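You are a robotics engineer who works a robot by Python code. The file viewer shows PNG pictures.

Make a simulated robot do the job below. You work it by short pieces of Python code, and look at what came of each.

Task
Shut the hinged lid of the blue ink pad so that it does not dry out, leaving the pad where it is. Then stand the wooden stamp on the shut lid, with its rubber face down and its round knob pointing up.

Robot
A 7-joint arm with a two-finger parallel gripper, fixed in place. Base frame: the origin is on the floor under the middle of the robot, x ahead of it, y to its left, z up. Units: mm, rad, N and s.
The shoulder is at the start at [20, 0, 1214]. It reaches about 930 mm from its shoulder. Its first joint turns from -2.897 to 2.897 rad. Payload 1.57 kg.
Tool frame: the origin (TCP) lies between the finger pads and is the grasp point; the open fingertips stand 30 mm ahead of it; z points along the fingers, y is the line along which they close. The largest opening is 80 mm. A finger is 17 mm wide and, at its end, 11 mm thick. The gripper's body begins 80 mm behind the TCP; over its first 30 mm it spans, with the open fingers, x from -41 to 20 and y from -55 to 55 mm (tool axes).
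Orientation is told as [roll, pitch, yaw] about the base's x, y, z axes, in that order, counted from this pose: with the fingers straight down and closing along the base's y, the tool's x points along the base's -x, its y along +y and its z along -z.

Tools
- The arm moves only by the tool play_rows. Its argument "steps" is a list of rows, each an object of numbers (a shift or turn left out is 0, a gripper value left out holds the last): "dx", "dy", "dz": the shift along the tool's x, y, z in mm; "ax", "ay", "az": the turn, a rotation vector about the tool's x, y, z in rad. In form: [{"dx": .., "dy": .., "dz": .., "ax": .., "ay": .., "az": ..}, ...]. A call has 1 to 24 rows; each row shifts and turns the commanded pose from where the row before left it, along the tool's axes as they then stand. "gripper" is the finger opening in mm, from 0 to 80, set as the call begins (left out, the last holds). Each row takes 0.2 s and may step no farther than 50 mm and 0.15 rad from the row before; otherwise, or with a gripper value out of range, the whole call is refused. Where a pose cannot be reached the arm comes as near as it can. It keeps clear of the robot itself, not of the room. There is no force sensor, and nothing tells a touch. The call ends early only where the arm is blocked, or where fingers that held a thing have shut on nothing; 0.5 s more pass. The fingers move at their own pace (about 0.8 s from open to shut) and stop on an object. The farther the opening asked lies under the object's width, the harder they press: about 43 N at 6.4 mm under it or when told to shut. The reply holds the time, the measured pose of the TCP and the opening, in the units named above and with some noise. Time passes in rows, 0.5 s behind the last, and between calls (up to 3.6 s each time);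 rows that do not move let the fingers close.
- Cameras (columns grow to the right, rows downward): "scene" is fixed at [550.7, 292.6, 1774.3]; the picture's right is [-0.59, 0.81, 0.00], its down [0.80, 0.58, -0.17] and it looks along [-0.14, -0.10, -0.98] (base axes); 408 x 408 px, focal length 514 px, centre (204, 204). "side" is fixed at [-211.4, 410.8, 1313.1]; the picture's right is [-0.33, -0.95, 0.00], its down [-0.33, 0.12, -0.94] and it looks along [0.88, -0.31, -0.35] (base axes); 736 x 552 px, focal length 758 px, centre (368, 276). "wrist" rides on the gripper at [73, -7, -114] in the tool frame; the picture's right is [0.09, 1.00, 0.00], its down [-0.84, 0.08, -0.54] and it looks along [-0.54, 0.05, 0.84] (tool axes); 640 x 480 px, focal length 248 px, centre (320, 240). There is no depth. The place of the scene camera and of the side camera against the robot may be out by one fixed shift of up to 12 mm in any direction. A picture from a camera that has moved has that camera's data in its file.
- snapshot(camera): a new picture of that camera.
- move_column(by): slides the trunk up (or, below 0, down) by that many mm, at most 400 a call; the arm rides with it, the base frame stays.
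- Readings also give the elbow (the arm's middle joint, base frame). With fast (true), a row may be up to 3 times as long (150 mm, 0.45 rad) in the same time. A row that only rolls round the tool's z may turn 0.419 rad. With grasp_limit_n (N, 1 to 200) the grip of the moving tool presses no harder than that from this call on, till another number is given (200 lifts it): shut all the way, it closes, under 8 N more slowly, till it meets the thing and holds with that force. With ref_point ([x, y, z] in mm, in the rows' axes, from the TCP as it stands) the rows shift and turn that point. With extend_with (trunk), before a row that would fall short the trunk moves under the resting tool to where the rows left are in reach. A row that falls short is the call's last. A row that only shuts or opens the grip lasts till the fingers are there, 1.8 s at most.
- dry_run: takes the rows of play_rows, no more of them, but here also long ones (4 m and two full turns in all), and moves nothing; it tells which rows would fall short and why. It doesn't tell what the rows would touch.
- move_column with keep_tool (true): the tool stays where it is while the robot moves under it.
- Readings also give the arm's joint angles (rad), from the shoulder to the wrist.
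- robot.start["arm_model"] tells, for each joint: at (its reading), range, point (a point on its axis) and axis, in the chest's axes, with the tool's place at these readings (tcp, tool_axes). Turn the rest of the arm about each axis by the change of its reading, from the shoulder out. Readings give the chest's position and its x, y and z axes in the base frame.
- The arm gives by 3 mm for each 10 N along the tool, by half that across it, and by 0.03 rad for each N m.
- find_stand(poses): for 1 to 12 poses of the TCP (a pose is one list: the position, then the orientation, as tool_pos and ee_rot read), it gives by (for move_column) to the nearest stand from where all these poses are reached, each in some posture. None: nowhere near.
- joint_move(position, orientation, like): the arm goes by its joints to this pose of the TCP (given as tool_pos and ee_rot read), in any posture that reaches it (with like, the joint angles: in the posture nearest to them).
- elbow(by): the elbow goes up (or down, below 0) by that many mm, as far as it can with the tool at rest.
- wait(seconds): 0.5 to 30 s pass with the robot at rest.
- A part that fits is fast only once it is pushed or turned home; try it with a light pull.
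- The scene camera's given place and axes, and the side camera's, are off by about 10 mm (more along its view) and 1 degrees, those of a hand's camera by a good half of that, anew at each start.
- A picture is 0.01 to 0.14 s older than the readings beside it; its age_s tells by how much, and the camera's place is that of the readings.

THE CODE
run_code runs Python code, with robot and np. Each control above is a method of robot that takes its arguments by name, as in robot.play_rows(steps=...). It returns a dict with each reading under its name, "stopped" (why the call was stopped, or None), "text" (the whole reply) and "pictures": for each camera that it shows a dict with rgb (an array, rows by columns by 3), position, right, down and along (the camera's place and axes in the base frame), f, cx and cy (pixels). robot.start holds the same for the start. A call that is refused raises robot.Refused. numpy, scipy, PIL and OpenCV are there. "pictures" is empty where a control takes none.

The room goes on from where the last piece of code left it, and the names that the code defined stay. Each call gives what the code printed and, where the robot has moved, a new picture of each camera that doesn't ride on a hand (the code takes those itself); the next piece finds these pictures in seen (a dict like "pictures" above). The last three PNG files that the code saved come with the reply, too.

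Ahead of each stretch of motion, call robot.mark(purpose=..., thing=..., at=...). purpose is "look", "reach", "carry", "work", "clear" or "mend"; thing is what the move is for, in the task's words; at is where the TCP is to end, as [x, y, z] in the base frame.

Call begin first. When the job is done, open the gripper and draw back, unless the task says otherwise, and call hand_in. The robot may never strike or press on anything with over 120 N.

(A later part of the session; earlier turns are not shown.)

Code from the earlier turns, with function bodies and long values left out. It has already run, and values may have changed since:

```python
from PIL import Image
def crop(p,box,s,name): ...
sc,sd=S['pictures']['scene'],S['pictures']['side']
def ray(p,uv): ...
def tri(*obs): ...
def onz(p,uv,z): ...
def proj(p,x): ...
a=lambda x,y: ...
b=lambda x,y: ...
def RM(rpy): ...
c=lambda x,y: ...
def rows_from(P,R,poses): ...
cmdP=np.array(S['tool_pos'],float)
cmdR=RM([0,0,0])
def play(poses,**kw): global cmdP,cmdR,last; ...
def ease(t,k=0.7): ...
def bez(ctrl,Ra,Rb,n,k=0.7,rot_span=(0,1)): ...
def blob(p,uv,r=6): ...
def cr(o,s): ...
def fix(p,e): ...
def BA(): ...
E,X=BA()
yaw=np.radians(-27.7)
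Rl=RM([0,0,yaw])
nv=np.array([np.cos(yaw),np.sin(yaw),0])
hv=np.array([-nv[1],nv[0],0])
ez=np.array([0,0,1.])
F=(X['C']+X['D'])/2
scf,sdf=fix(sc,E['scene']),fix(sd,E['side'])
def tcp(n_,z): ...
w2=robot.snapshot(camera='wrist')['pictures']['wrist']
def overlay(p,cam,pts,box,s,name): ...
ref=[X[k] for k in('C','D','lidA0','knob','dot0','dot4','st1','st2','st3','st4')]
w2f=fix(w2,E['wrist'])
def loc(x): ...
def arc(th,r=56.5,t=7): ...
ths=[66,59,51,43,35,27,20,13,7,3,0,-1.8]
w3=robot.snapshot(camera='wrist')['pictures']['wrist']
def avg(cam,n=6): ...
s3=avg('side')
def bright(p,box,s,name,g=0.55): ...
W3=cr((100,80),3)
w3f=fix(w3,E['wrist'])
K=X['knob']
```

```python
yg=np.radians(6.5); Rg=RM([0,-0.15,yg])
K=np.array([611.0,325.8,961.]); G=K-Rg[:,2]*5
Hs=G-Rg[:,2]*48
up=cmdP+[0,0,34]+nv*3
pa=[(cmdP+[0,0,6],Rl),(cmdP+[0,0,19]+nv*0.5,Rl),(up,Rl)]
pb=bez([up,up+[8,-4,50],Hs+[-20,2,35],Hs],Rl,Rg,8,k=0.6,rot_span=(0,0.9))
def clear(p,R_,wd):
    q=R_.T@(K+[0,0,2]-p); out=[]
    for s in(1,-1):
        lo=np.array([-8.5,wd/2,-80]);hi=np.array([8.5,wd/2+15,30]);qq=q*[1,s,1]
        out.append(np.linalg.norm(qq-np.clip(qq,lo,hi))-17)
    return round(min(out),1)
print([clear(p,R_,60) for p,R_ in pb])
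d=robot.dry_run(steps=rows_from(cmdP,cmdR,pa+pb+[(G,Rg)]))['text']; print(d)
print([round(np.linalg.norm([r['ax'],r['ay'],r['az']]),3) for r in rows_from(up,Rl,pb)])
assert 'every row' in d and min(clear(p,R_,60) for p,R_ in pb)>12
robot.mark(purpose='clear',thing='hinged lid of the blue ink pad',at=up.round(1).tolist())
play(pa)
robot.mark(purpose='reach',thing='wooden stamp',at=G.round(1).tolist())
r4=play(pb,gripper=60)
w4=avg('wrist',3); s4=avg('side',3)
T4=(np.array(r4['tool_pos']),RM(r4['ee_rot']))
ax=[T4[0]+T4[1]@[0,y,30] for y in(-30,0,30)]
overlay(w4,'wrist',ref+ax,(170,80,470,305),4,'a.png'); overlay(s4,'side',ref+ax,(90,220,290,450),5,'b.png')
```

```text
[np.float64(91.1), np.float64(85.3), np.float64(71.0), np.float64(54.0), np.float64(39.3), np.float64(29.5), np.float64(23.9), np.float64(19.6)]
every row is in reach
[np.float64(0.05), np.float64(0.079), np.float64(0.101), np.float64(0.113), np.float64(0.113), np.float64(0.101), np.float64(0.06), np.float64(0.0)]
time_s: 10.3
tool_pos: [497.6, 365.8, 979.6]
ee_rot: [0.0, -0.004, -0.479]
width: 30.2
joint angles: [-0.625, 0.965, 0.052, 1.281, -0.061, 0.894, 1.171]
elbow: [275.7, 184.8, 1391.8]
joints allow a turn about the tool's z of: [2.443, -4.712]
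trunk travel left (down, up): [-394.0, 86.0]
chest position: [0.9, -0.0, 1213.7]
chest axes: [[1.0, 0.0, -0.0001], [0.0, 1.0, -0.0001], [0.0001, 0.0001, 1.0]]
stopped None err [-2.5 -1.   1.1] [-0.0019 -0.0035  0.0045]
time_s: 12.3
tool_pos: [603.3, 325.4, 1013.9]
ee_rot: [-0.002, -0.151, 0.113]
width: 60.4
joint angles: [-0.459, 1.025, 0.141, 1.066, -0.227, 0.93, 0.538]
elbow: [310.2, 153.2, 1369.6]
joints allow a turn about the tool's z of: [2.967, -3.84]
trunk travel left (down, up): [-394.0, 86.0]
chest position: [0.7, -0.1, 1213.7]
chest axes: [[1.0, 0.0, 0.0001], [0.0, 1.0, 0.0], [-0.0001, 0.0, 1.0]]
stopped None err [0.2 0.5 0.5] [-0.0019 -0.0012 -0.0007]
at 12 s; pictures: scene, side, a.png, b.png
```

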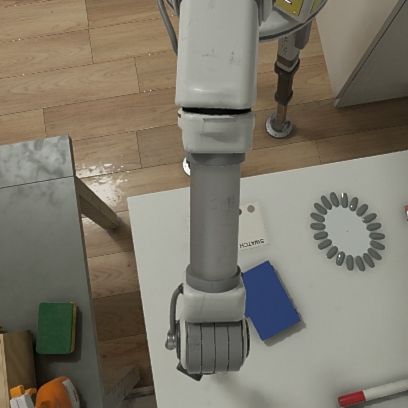

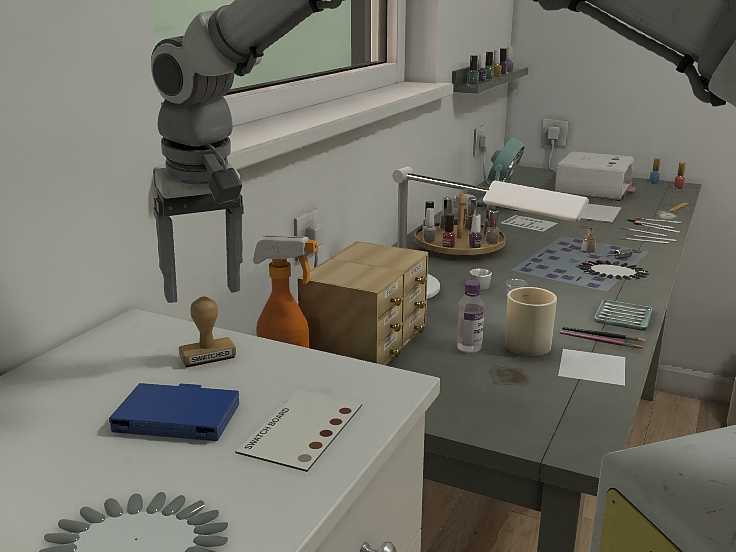

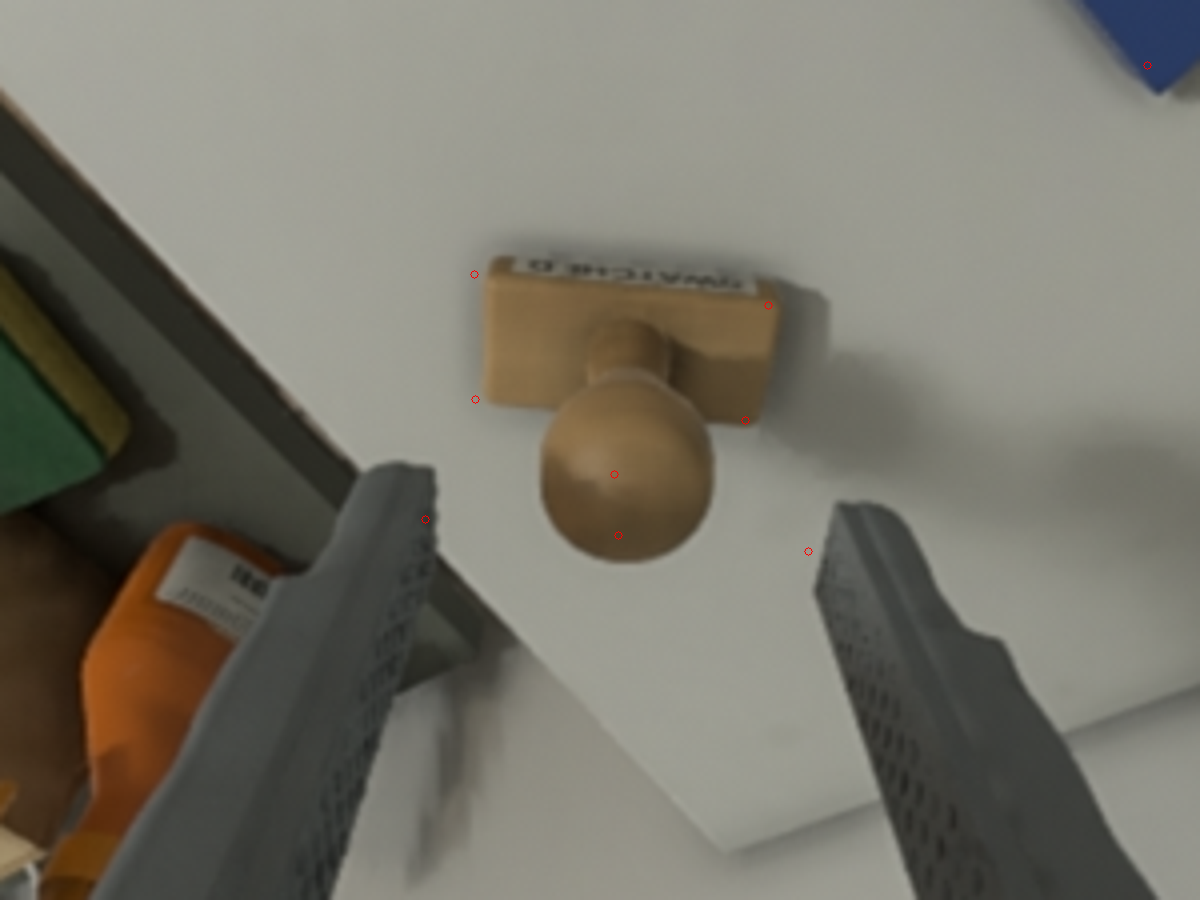

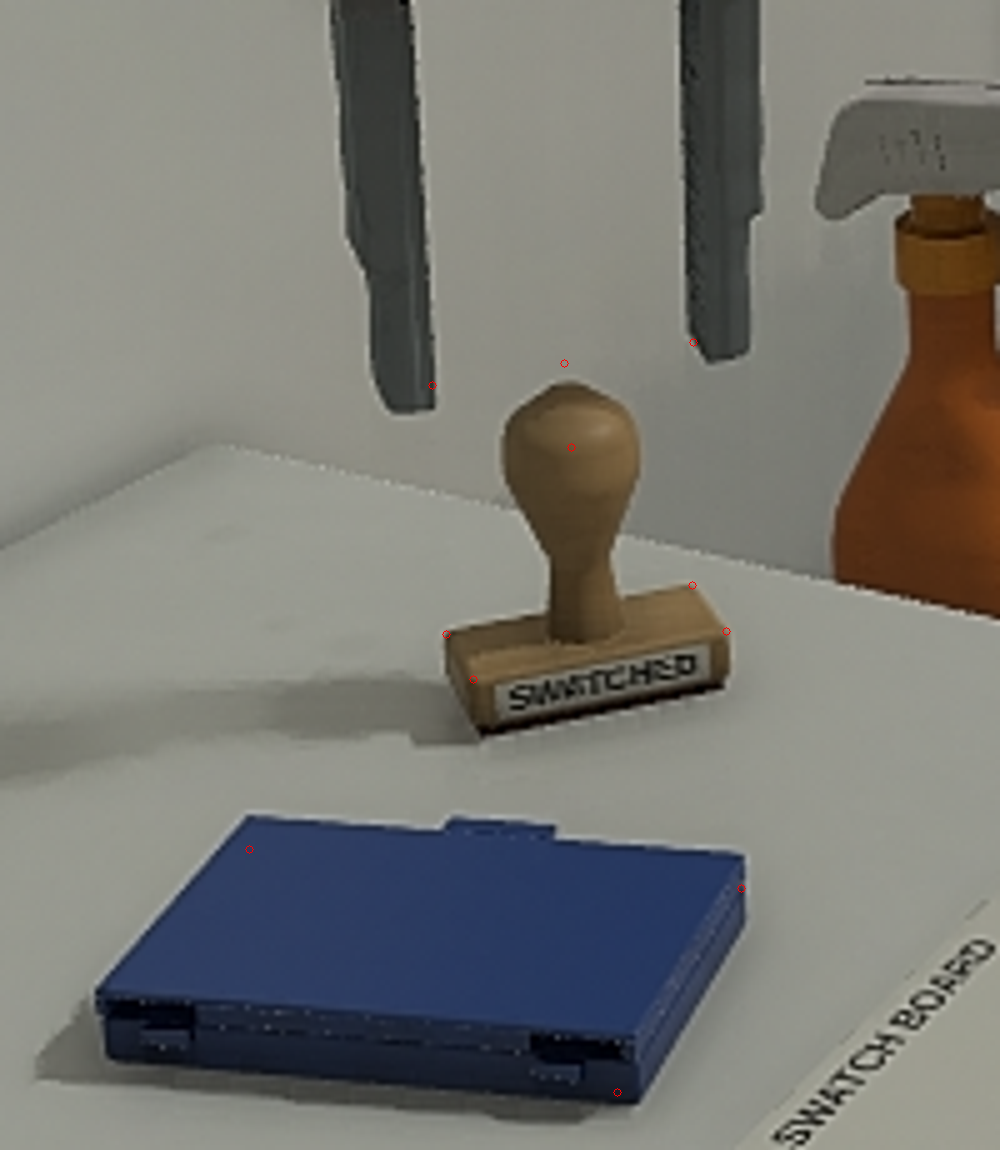

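```python
K=np.array([610.5,325.1,961.]); G=K-Rg[:,2]*4
robot.mark(purpose='reach',thing='wooden stamp',at=G.round(1).tolist())
play(bez([cmdP,G],Rg,Rg,5))
r5=play([(G,Rg)],gripper=0,grasp_limit_n=22)
w5=avg('wrist',3); s5=avg('side',3)
overlay(w5,'wrist',ref,(170,130,470,380),4,'a.png'); overlay(s5,'side',ref,(90,220,290,450),5,'b.png')
```

```text
time_s: 13.8
tool_pos: [608.2, 325.0, 965.3]
ee_rot: [-0.002, -0.151, 0.112]
width: 60.4
joint angles: [-0.463, 1.114, 0.131, 1.037, -0.232, 0.869, 0.539]
elbow: [318.1, 156.2, 1343.5]
joints allow a turn about the tool's z of: [2.967, -3.84]
trunk travel left (down, up): [-394.0, 86.0]
chest position: [0.8, -0.1, 1213.7]
chest axes: [[1.0, 0.0, 0.0], [0.0, 1.0, 0.0], [0.0, 0.0, 1.0]]
stopped None err [-1.7 -0.   0.3] [-0.0019 -0.0012 -0.0017]
time_s: 15.6
tool_pos: [608.3, 324.8, 965.2]
ee_rot: [-0.002, -0.151, 0.112]
width: 29.8
joint angles: [-0.463, 1.114, 0.129, 1.037, -0.232, 0.869, 0.539]
elbow: [319.7, 154.0, 1344.4]
joints allow a turn about the tool's z of: [2.967, -3.84]
trunk travel left (down, up): [-394.0, 86.0]
chest position: [0.8, -0.1, 1213.7]
chest axes: [[1.0, 0.0, 0.0], [0.0, 1.0, 0.0], [0.0, 0.0, 1.0]]
stopped None err [-1.6 -0.2  0.2] [-0.0019 -0.0012 -0.0017]
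at 16 s; pictures: scene, side, a.png, b.png
```

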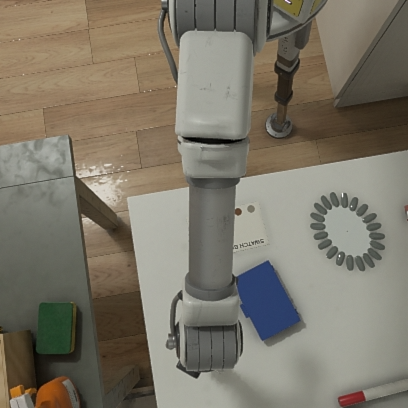

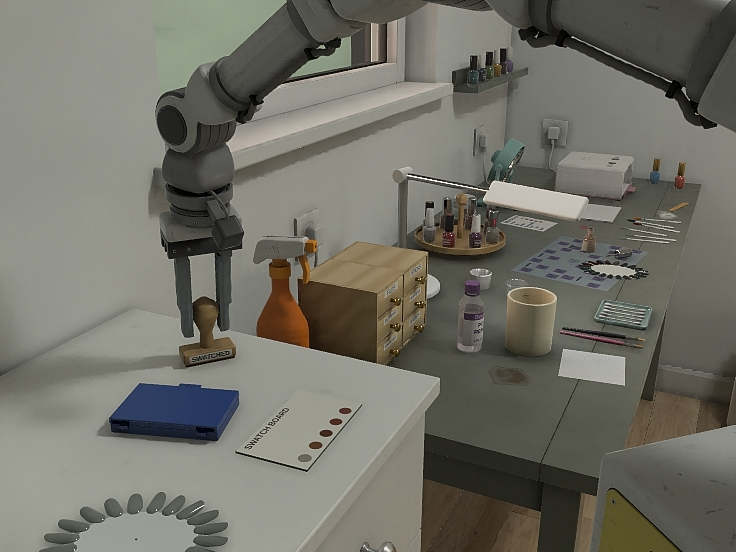

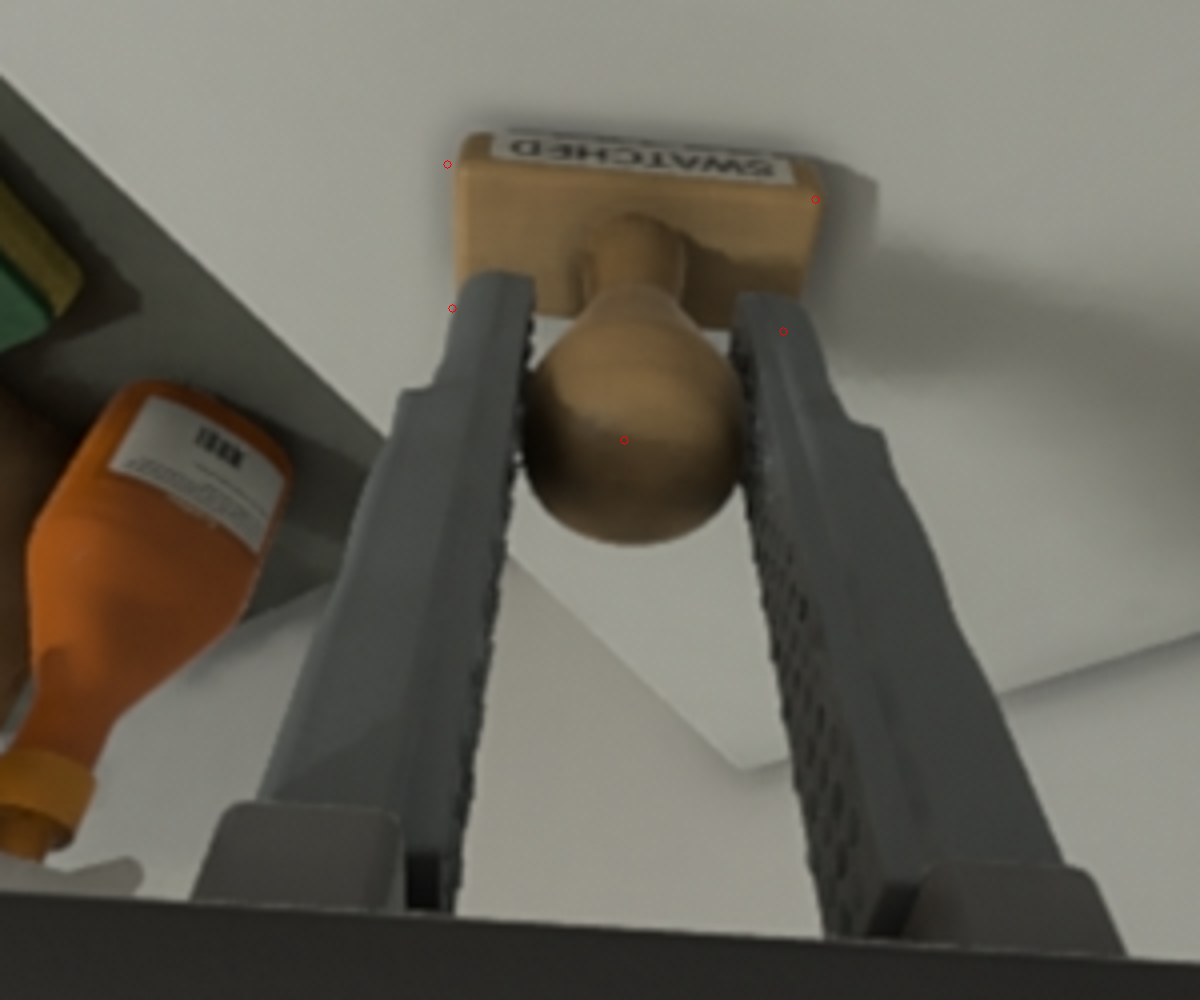

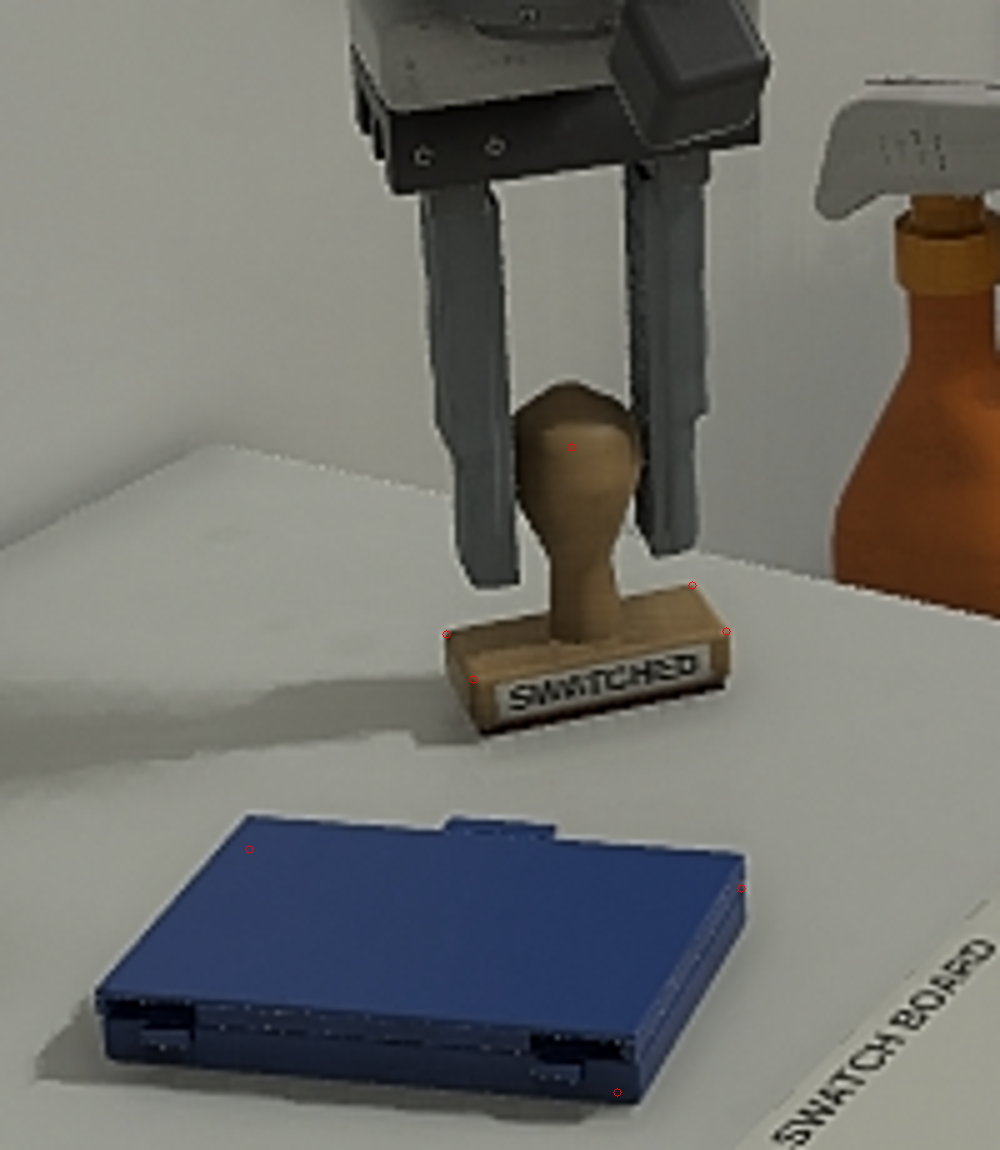

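```python
Rp=RM([0,-0.15,yaw]); Lc=F+nv*(-33.3)
Pl=Lc+ez*(961+16.8)-Rp[:,2]*4-nv*1.0
above=Pl+[0,0,9]
pc=bez([cmdP,cmdP+[0,0,80],above+[0,0,62],above],Rg,Rp,12,k=0.65,rot_span=(0.12,0.85))+[(Pl+[0,0,dz],Rp) for dz in(4.5,1.5,0)]
print(np.array([p for p,_ in pc]).round(0))
d=robot.dry_run(steps=rows_from(cmdP,cmdR,pc))['text']; assert 'every row' in d,d
robot.mark(purpose='carry',thing='wooden stamp',at=Pl.round(1).tolist())
r6=play(pc)
w6=avg('wrist',3); s6=avg('side',3)
overlay(w6,'wrist',[Lc+ez*916],(170,110,470,360),4,'a.png'); bright(s6,(95,280,255,450),7,'b.png',0.7)
```

```text
[[ 610.  325.  973.]
 [ 607.  326.  984.]
 [ 601.  329.  998.]
 [ 590.  333. 1012.]
 [ 573.  340. 1023.]
 [ 554.  347. 1030.]
 [ 534.  355. 1032.]
 [ 515.  363. 1029.]
 [ 499.  369. 1021.]
 [ 490.  373. 1009.]
 [ 486.  375.  998.]
 [ 485.  375.  991.]
 [ 485.  375.  986.]
 [ 485.  375.  983.]
 [ 485.  375.  982.]]
time_s: 19.1
tool_pos: [484.1, 375.3, 982.5]
ee_rot: [0.002, -0.153, -0.477]
width: 29.8
joint angles: [-0.754, 0.918, -0.033, 1.381, -0.164, 0.794, 1.325]
elbow: [243.1, 208.4, 1403.8]
joints allow a turn about the tool's z of: [2.269, -4.887]
trunk travel left (down, up): [-394.0, 86.0]
chest position: [0.9, -0.1, 1213.4]
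chest axes: [[1.0, 0.0, -0.0001], [0.0, 1.0, 0.0], [0.0001, 0.0, 1.0]]
stopped None err [-0.9  0.5  0.7] [ 0.0004 -0.0036  0.0068]
at 19 s; pictures: scene, side, a.png, b.png
```

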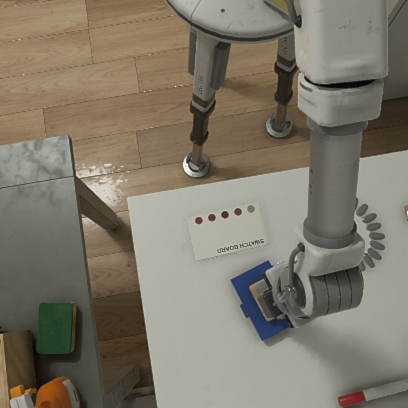

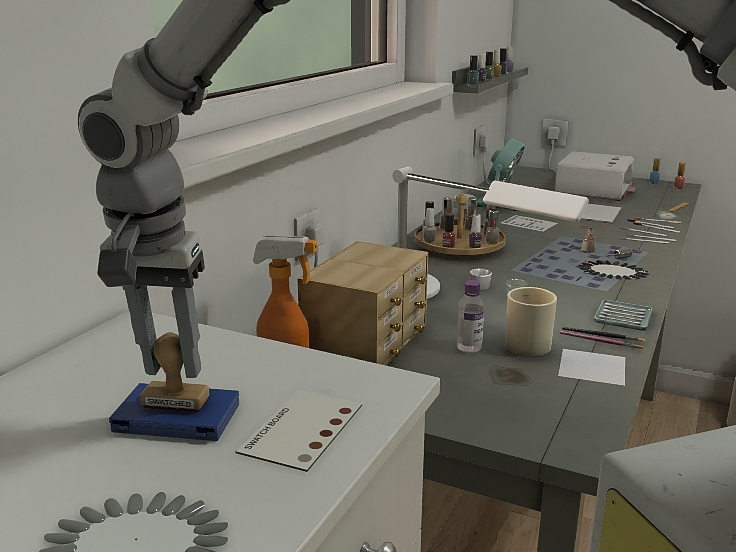

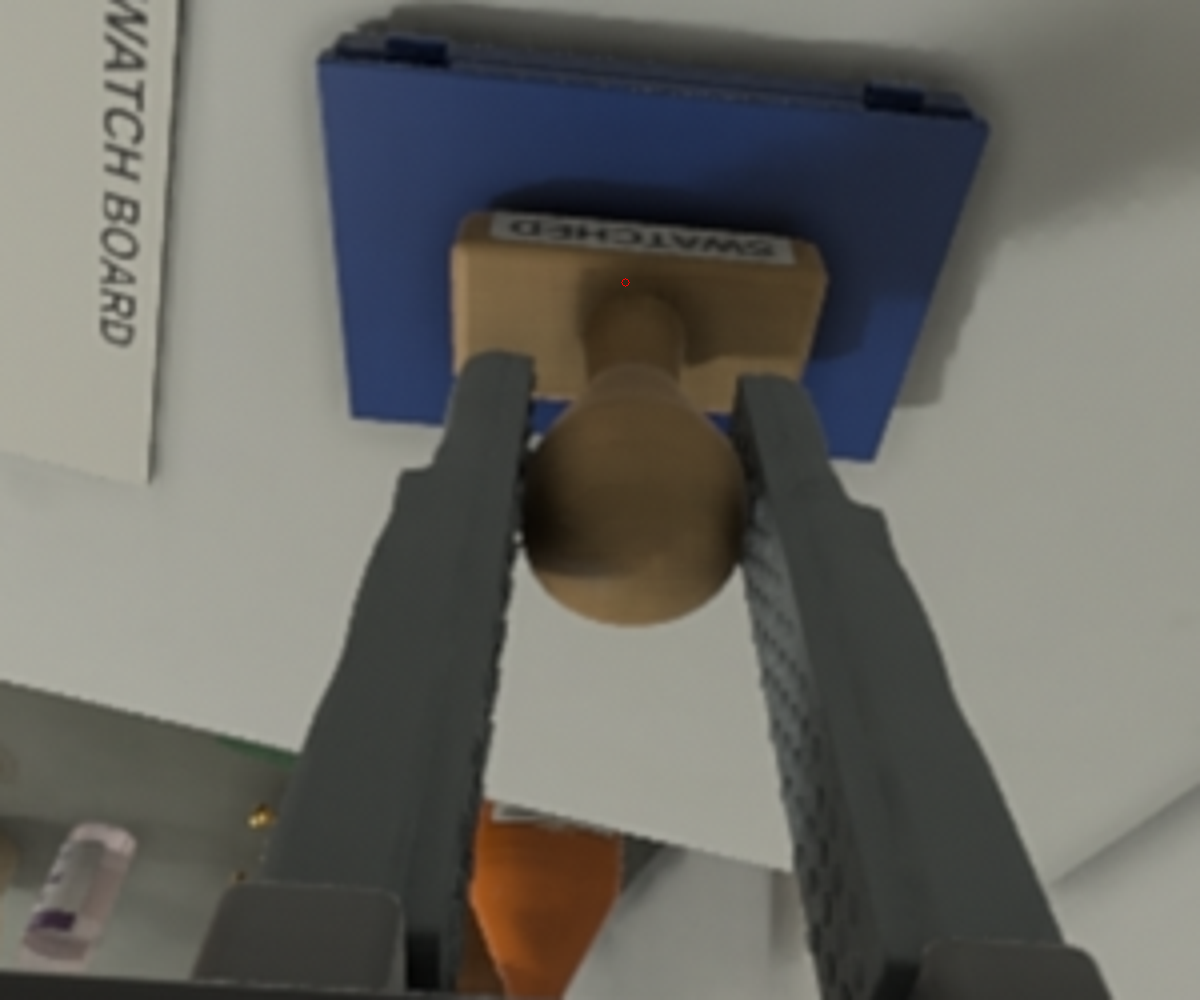

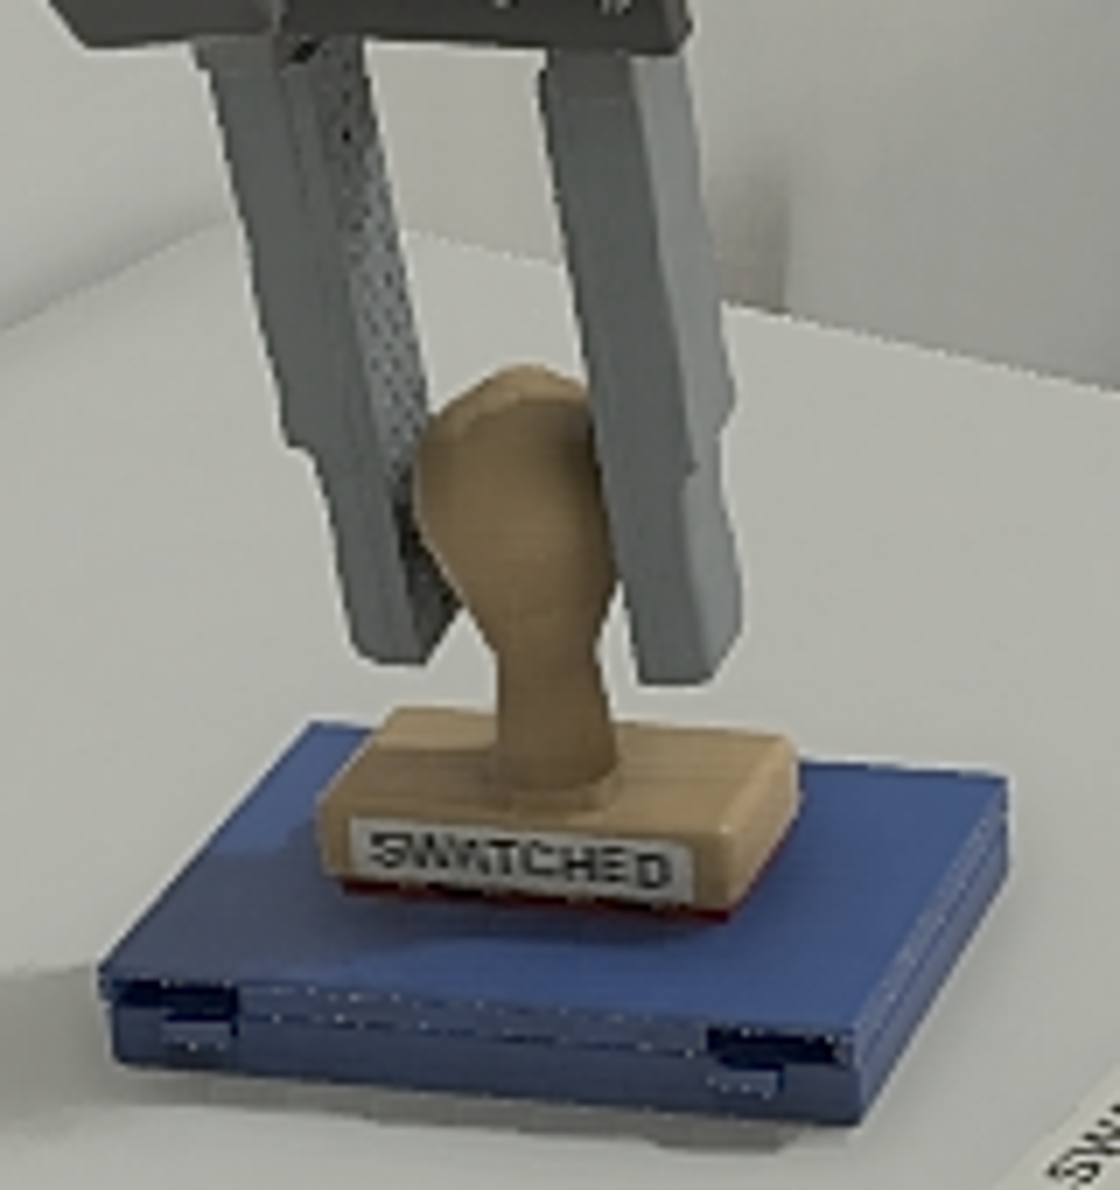

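```python
End=cmdP-Rp[:,2]*125-nv*25
robot.mark(purpose='clear',thing='wooden stamp',at=End.round(1).tolist())
pe=[(cmdP.copy(),Rp)]*3+bez([cmdP,cmdP-Rp[:,2]*60,cmdP-Rp[:,2]*100,End],Rp,Rp,7)
r7=play(pe,gripper=70,grasp_limit_n=200)
w7=avg('wrist',3); s7=avg('side',4); c7=avg('scene',4)
crop(w7,(170,110,470,360),4,'a.png'); bright(s7,(95,280,255,450),7,'b.png',0.7); overlay(c7,'scene',ref[:2],(160,230,340,390),6,'c.png')
```

```text
time_s: 22.0
tool_pos: [446.2, 394.0, 1104.7]
ee_rot: [0.003, -0.152, -0.485]
width: 70.1
joint angles: [-0.826, 0.702, -0.033, 1.393, -0.148, 1.009, 1.365]
elbow: [197.8, 189.3, 1468.3]
joints allow a turn about the tool's z of: [2.269, -4.887]
trunk travel left (down, up): [-394.0, 86.0]
chest position: [0.9, -0.1, 1213.4]
chest axes: [[1.0, 0.0, -0.0001], [0.0, 1.0, 0.0], [0.0001, 0.0, 1.0]]
stopped None err [-0.1 -1.1 -0.7] [ 0.0017 -0.0032 -0.0011]
at 22 s; pictures: scene, side, a.png, b.png, c.png
```

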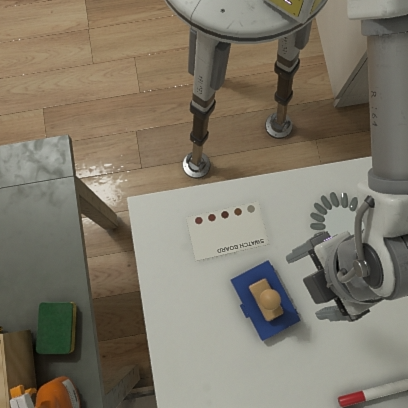

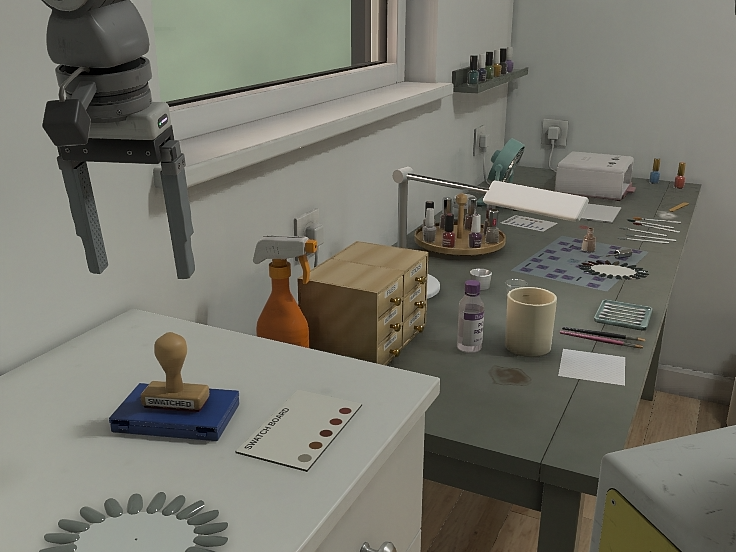

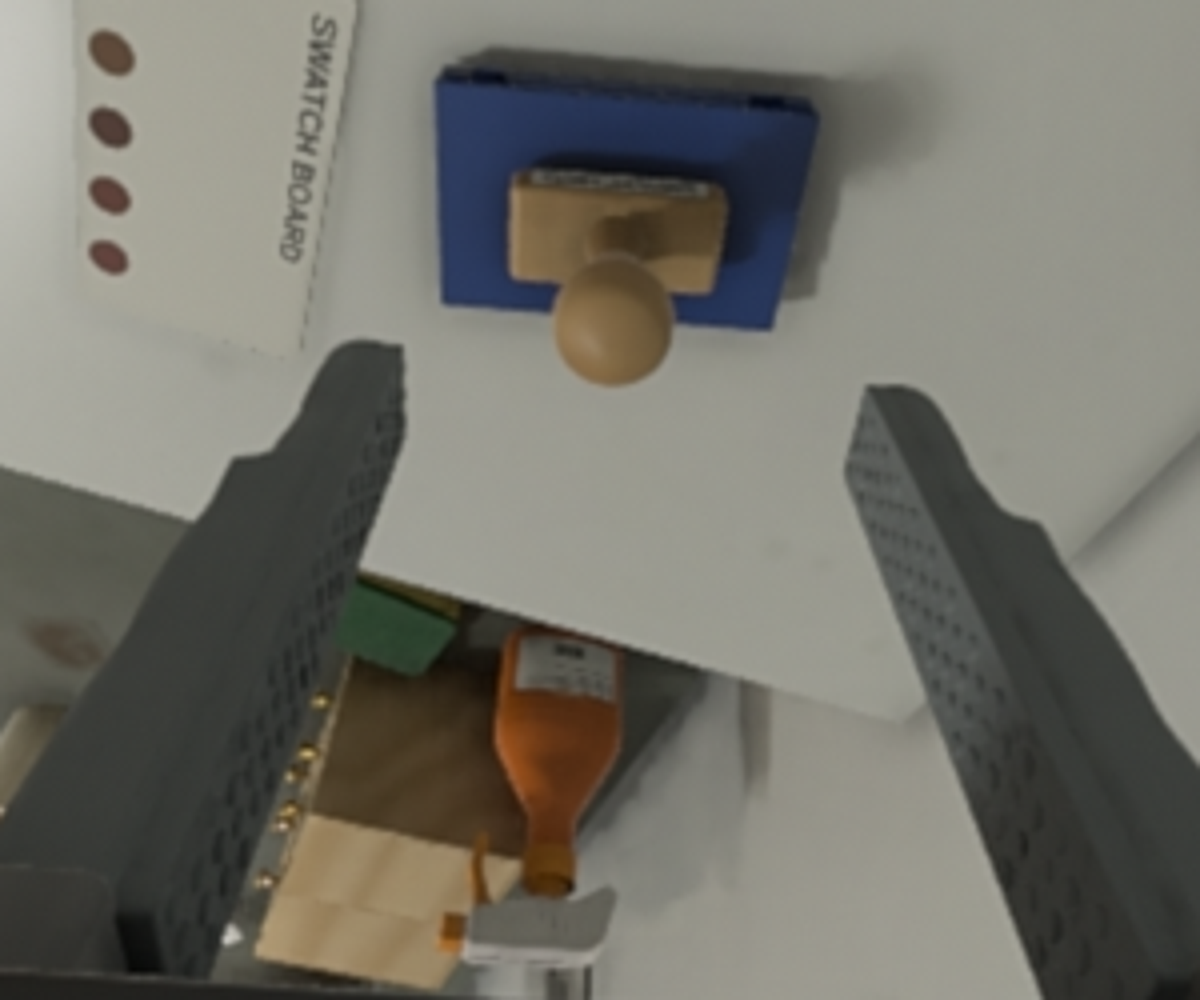

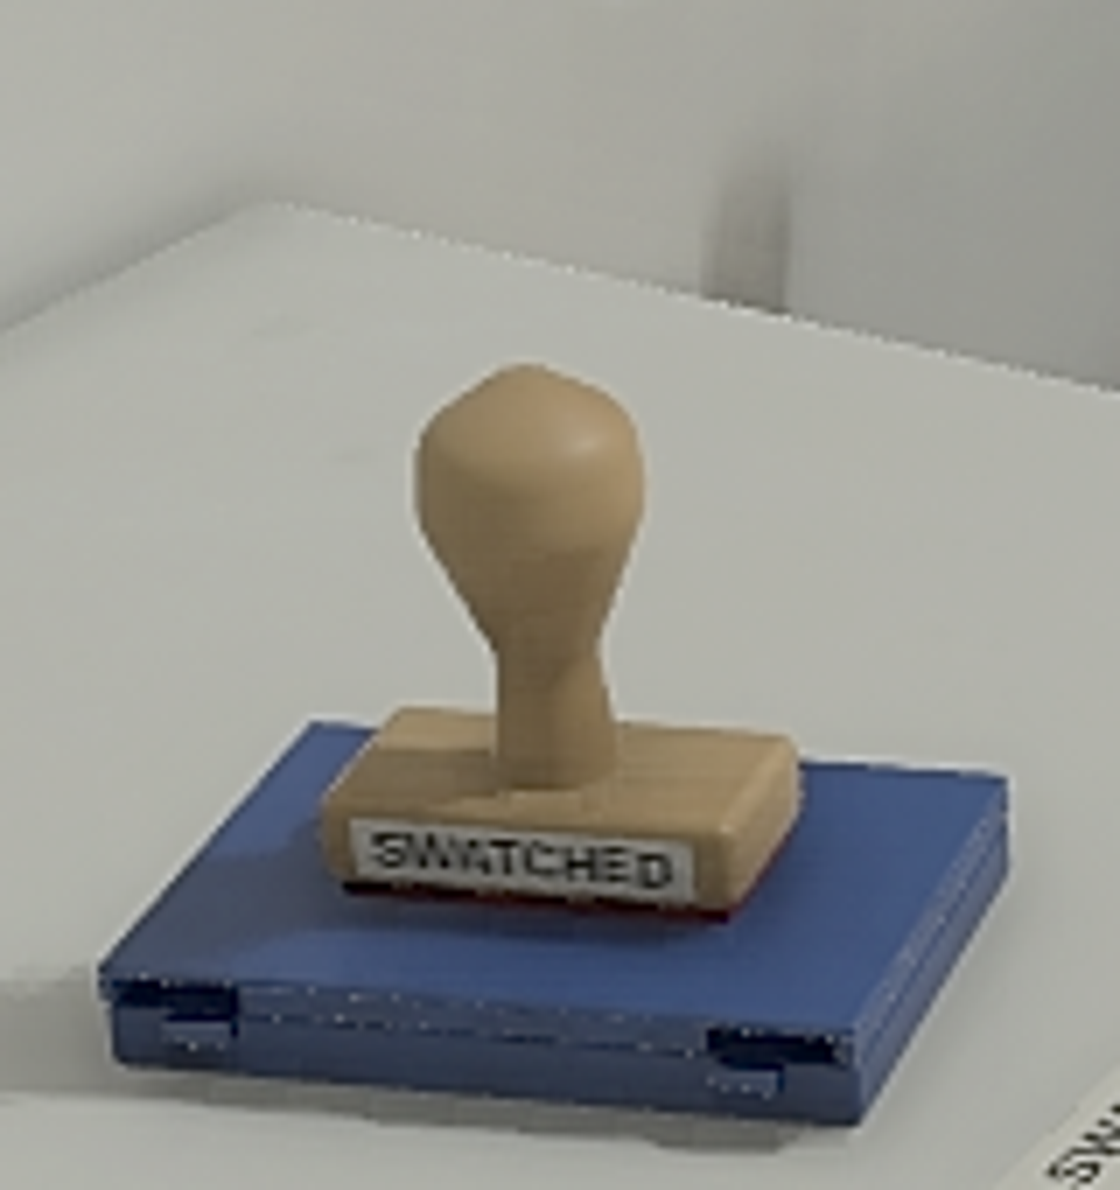

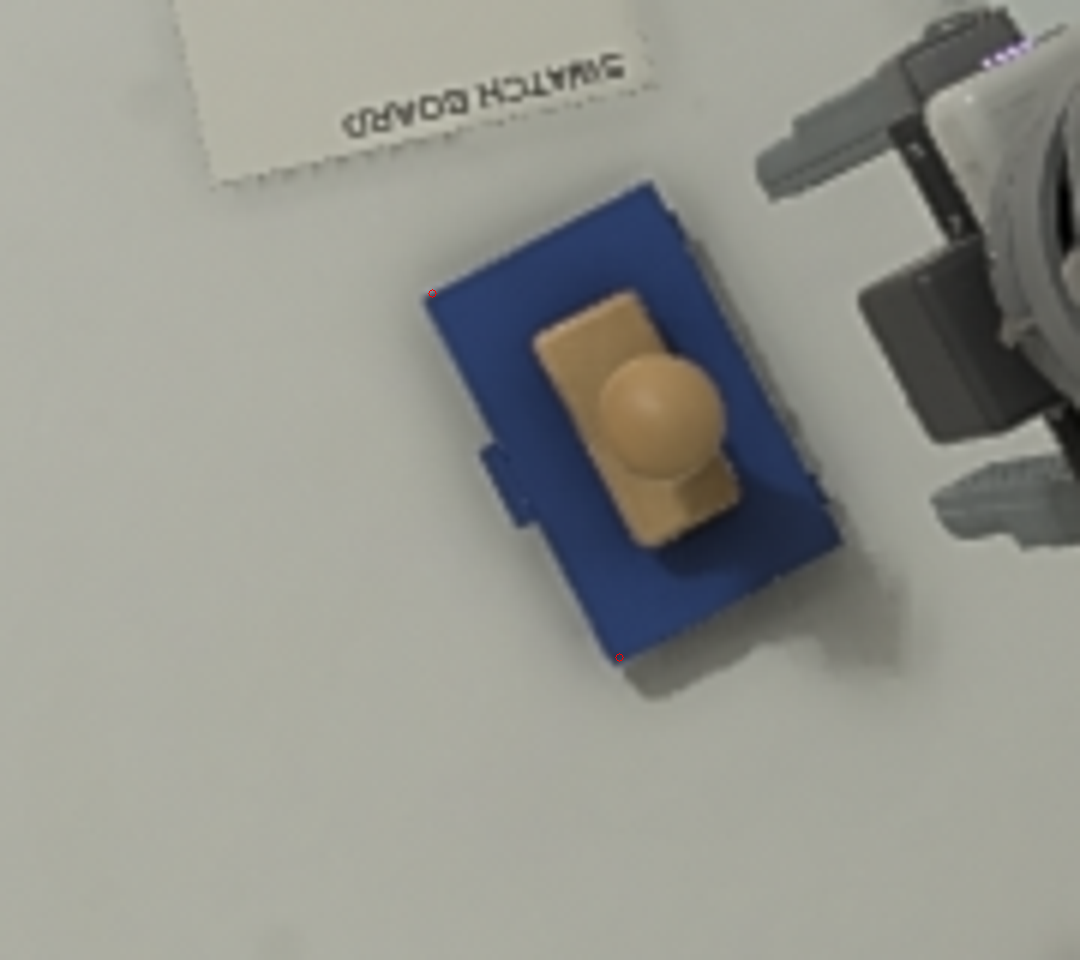

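Request:
hand_in()

```text
Handed in.
```

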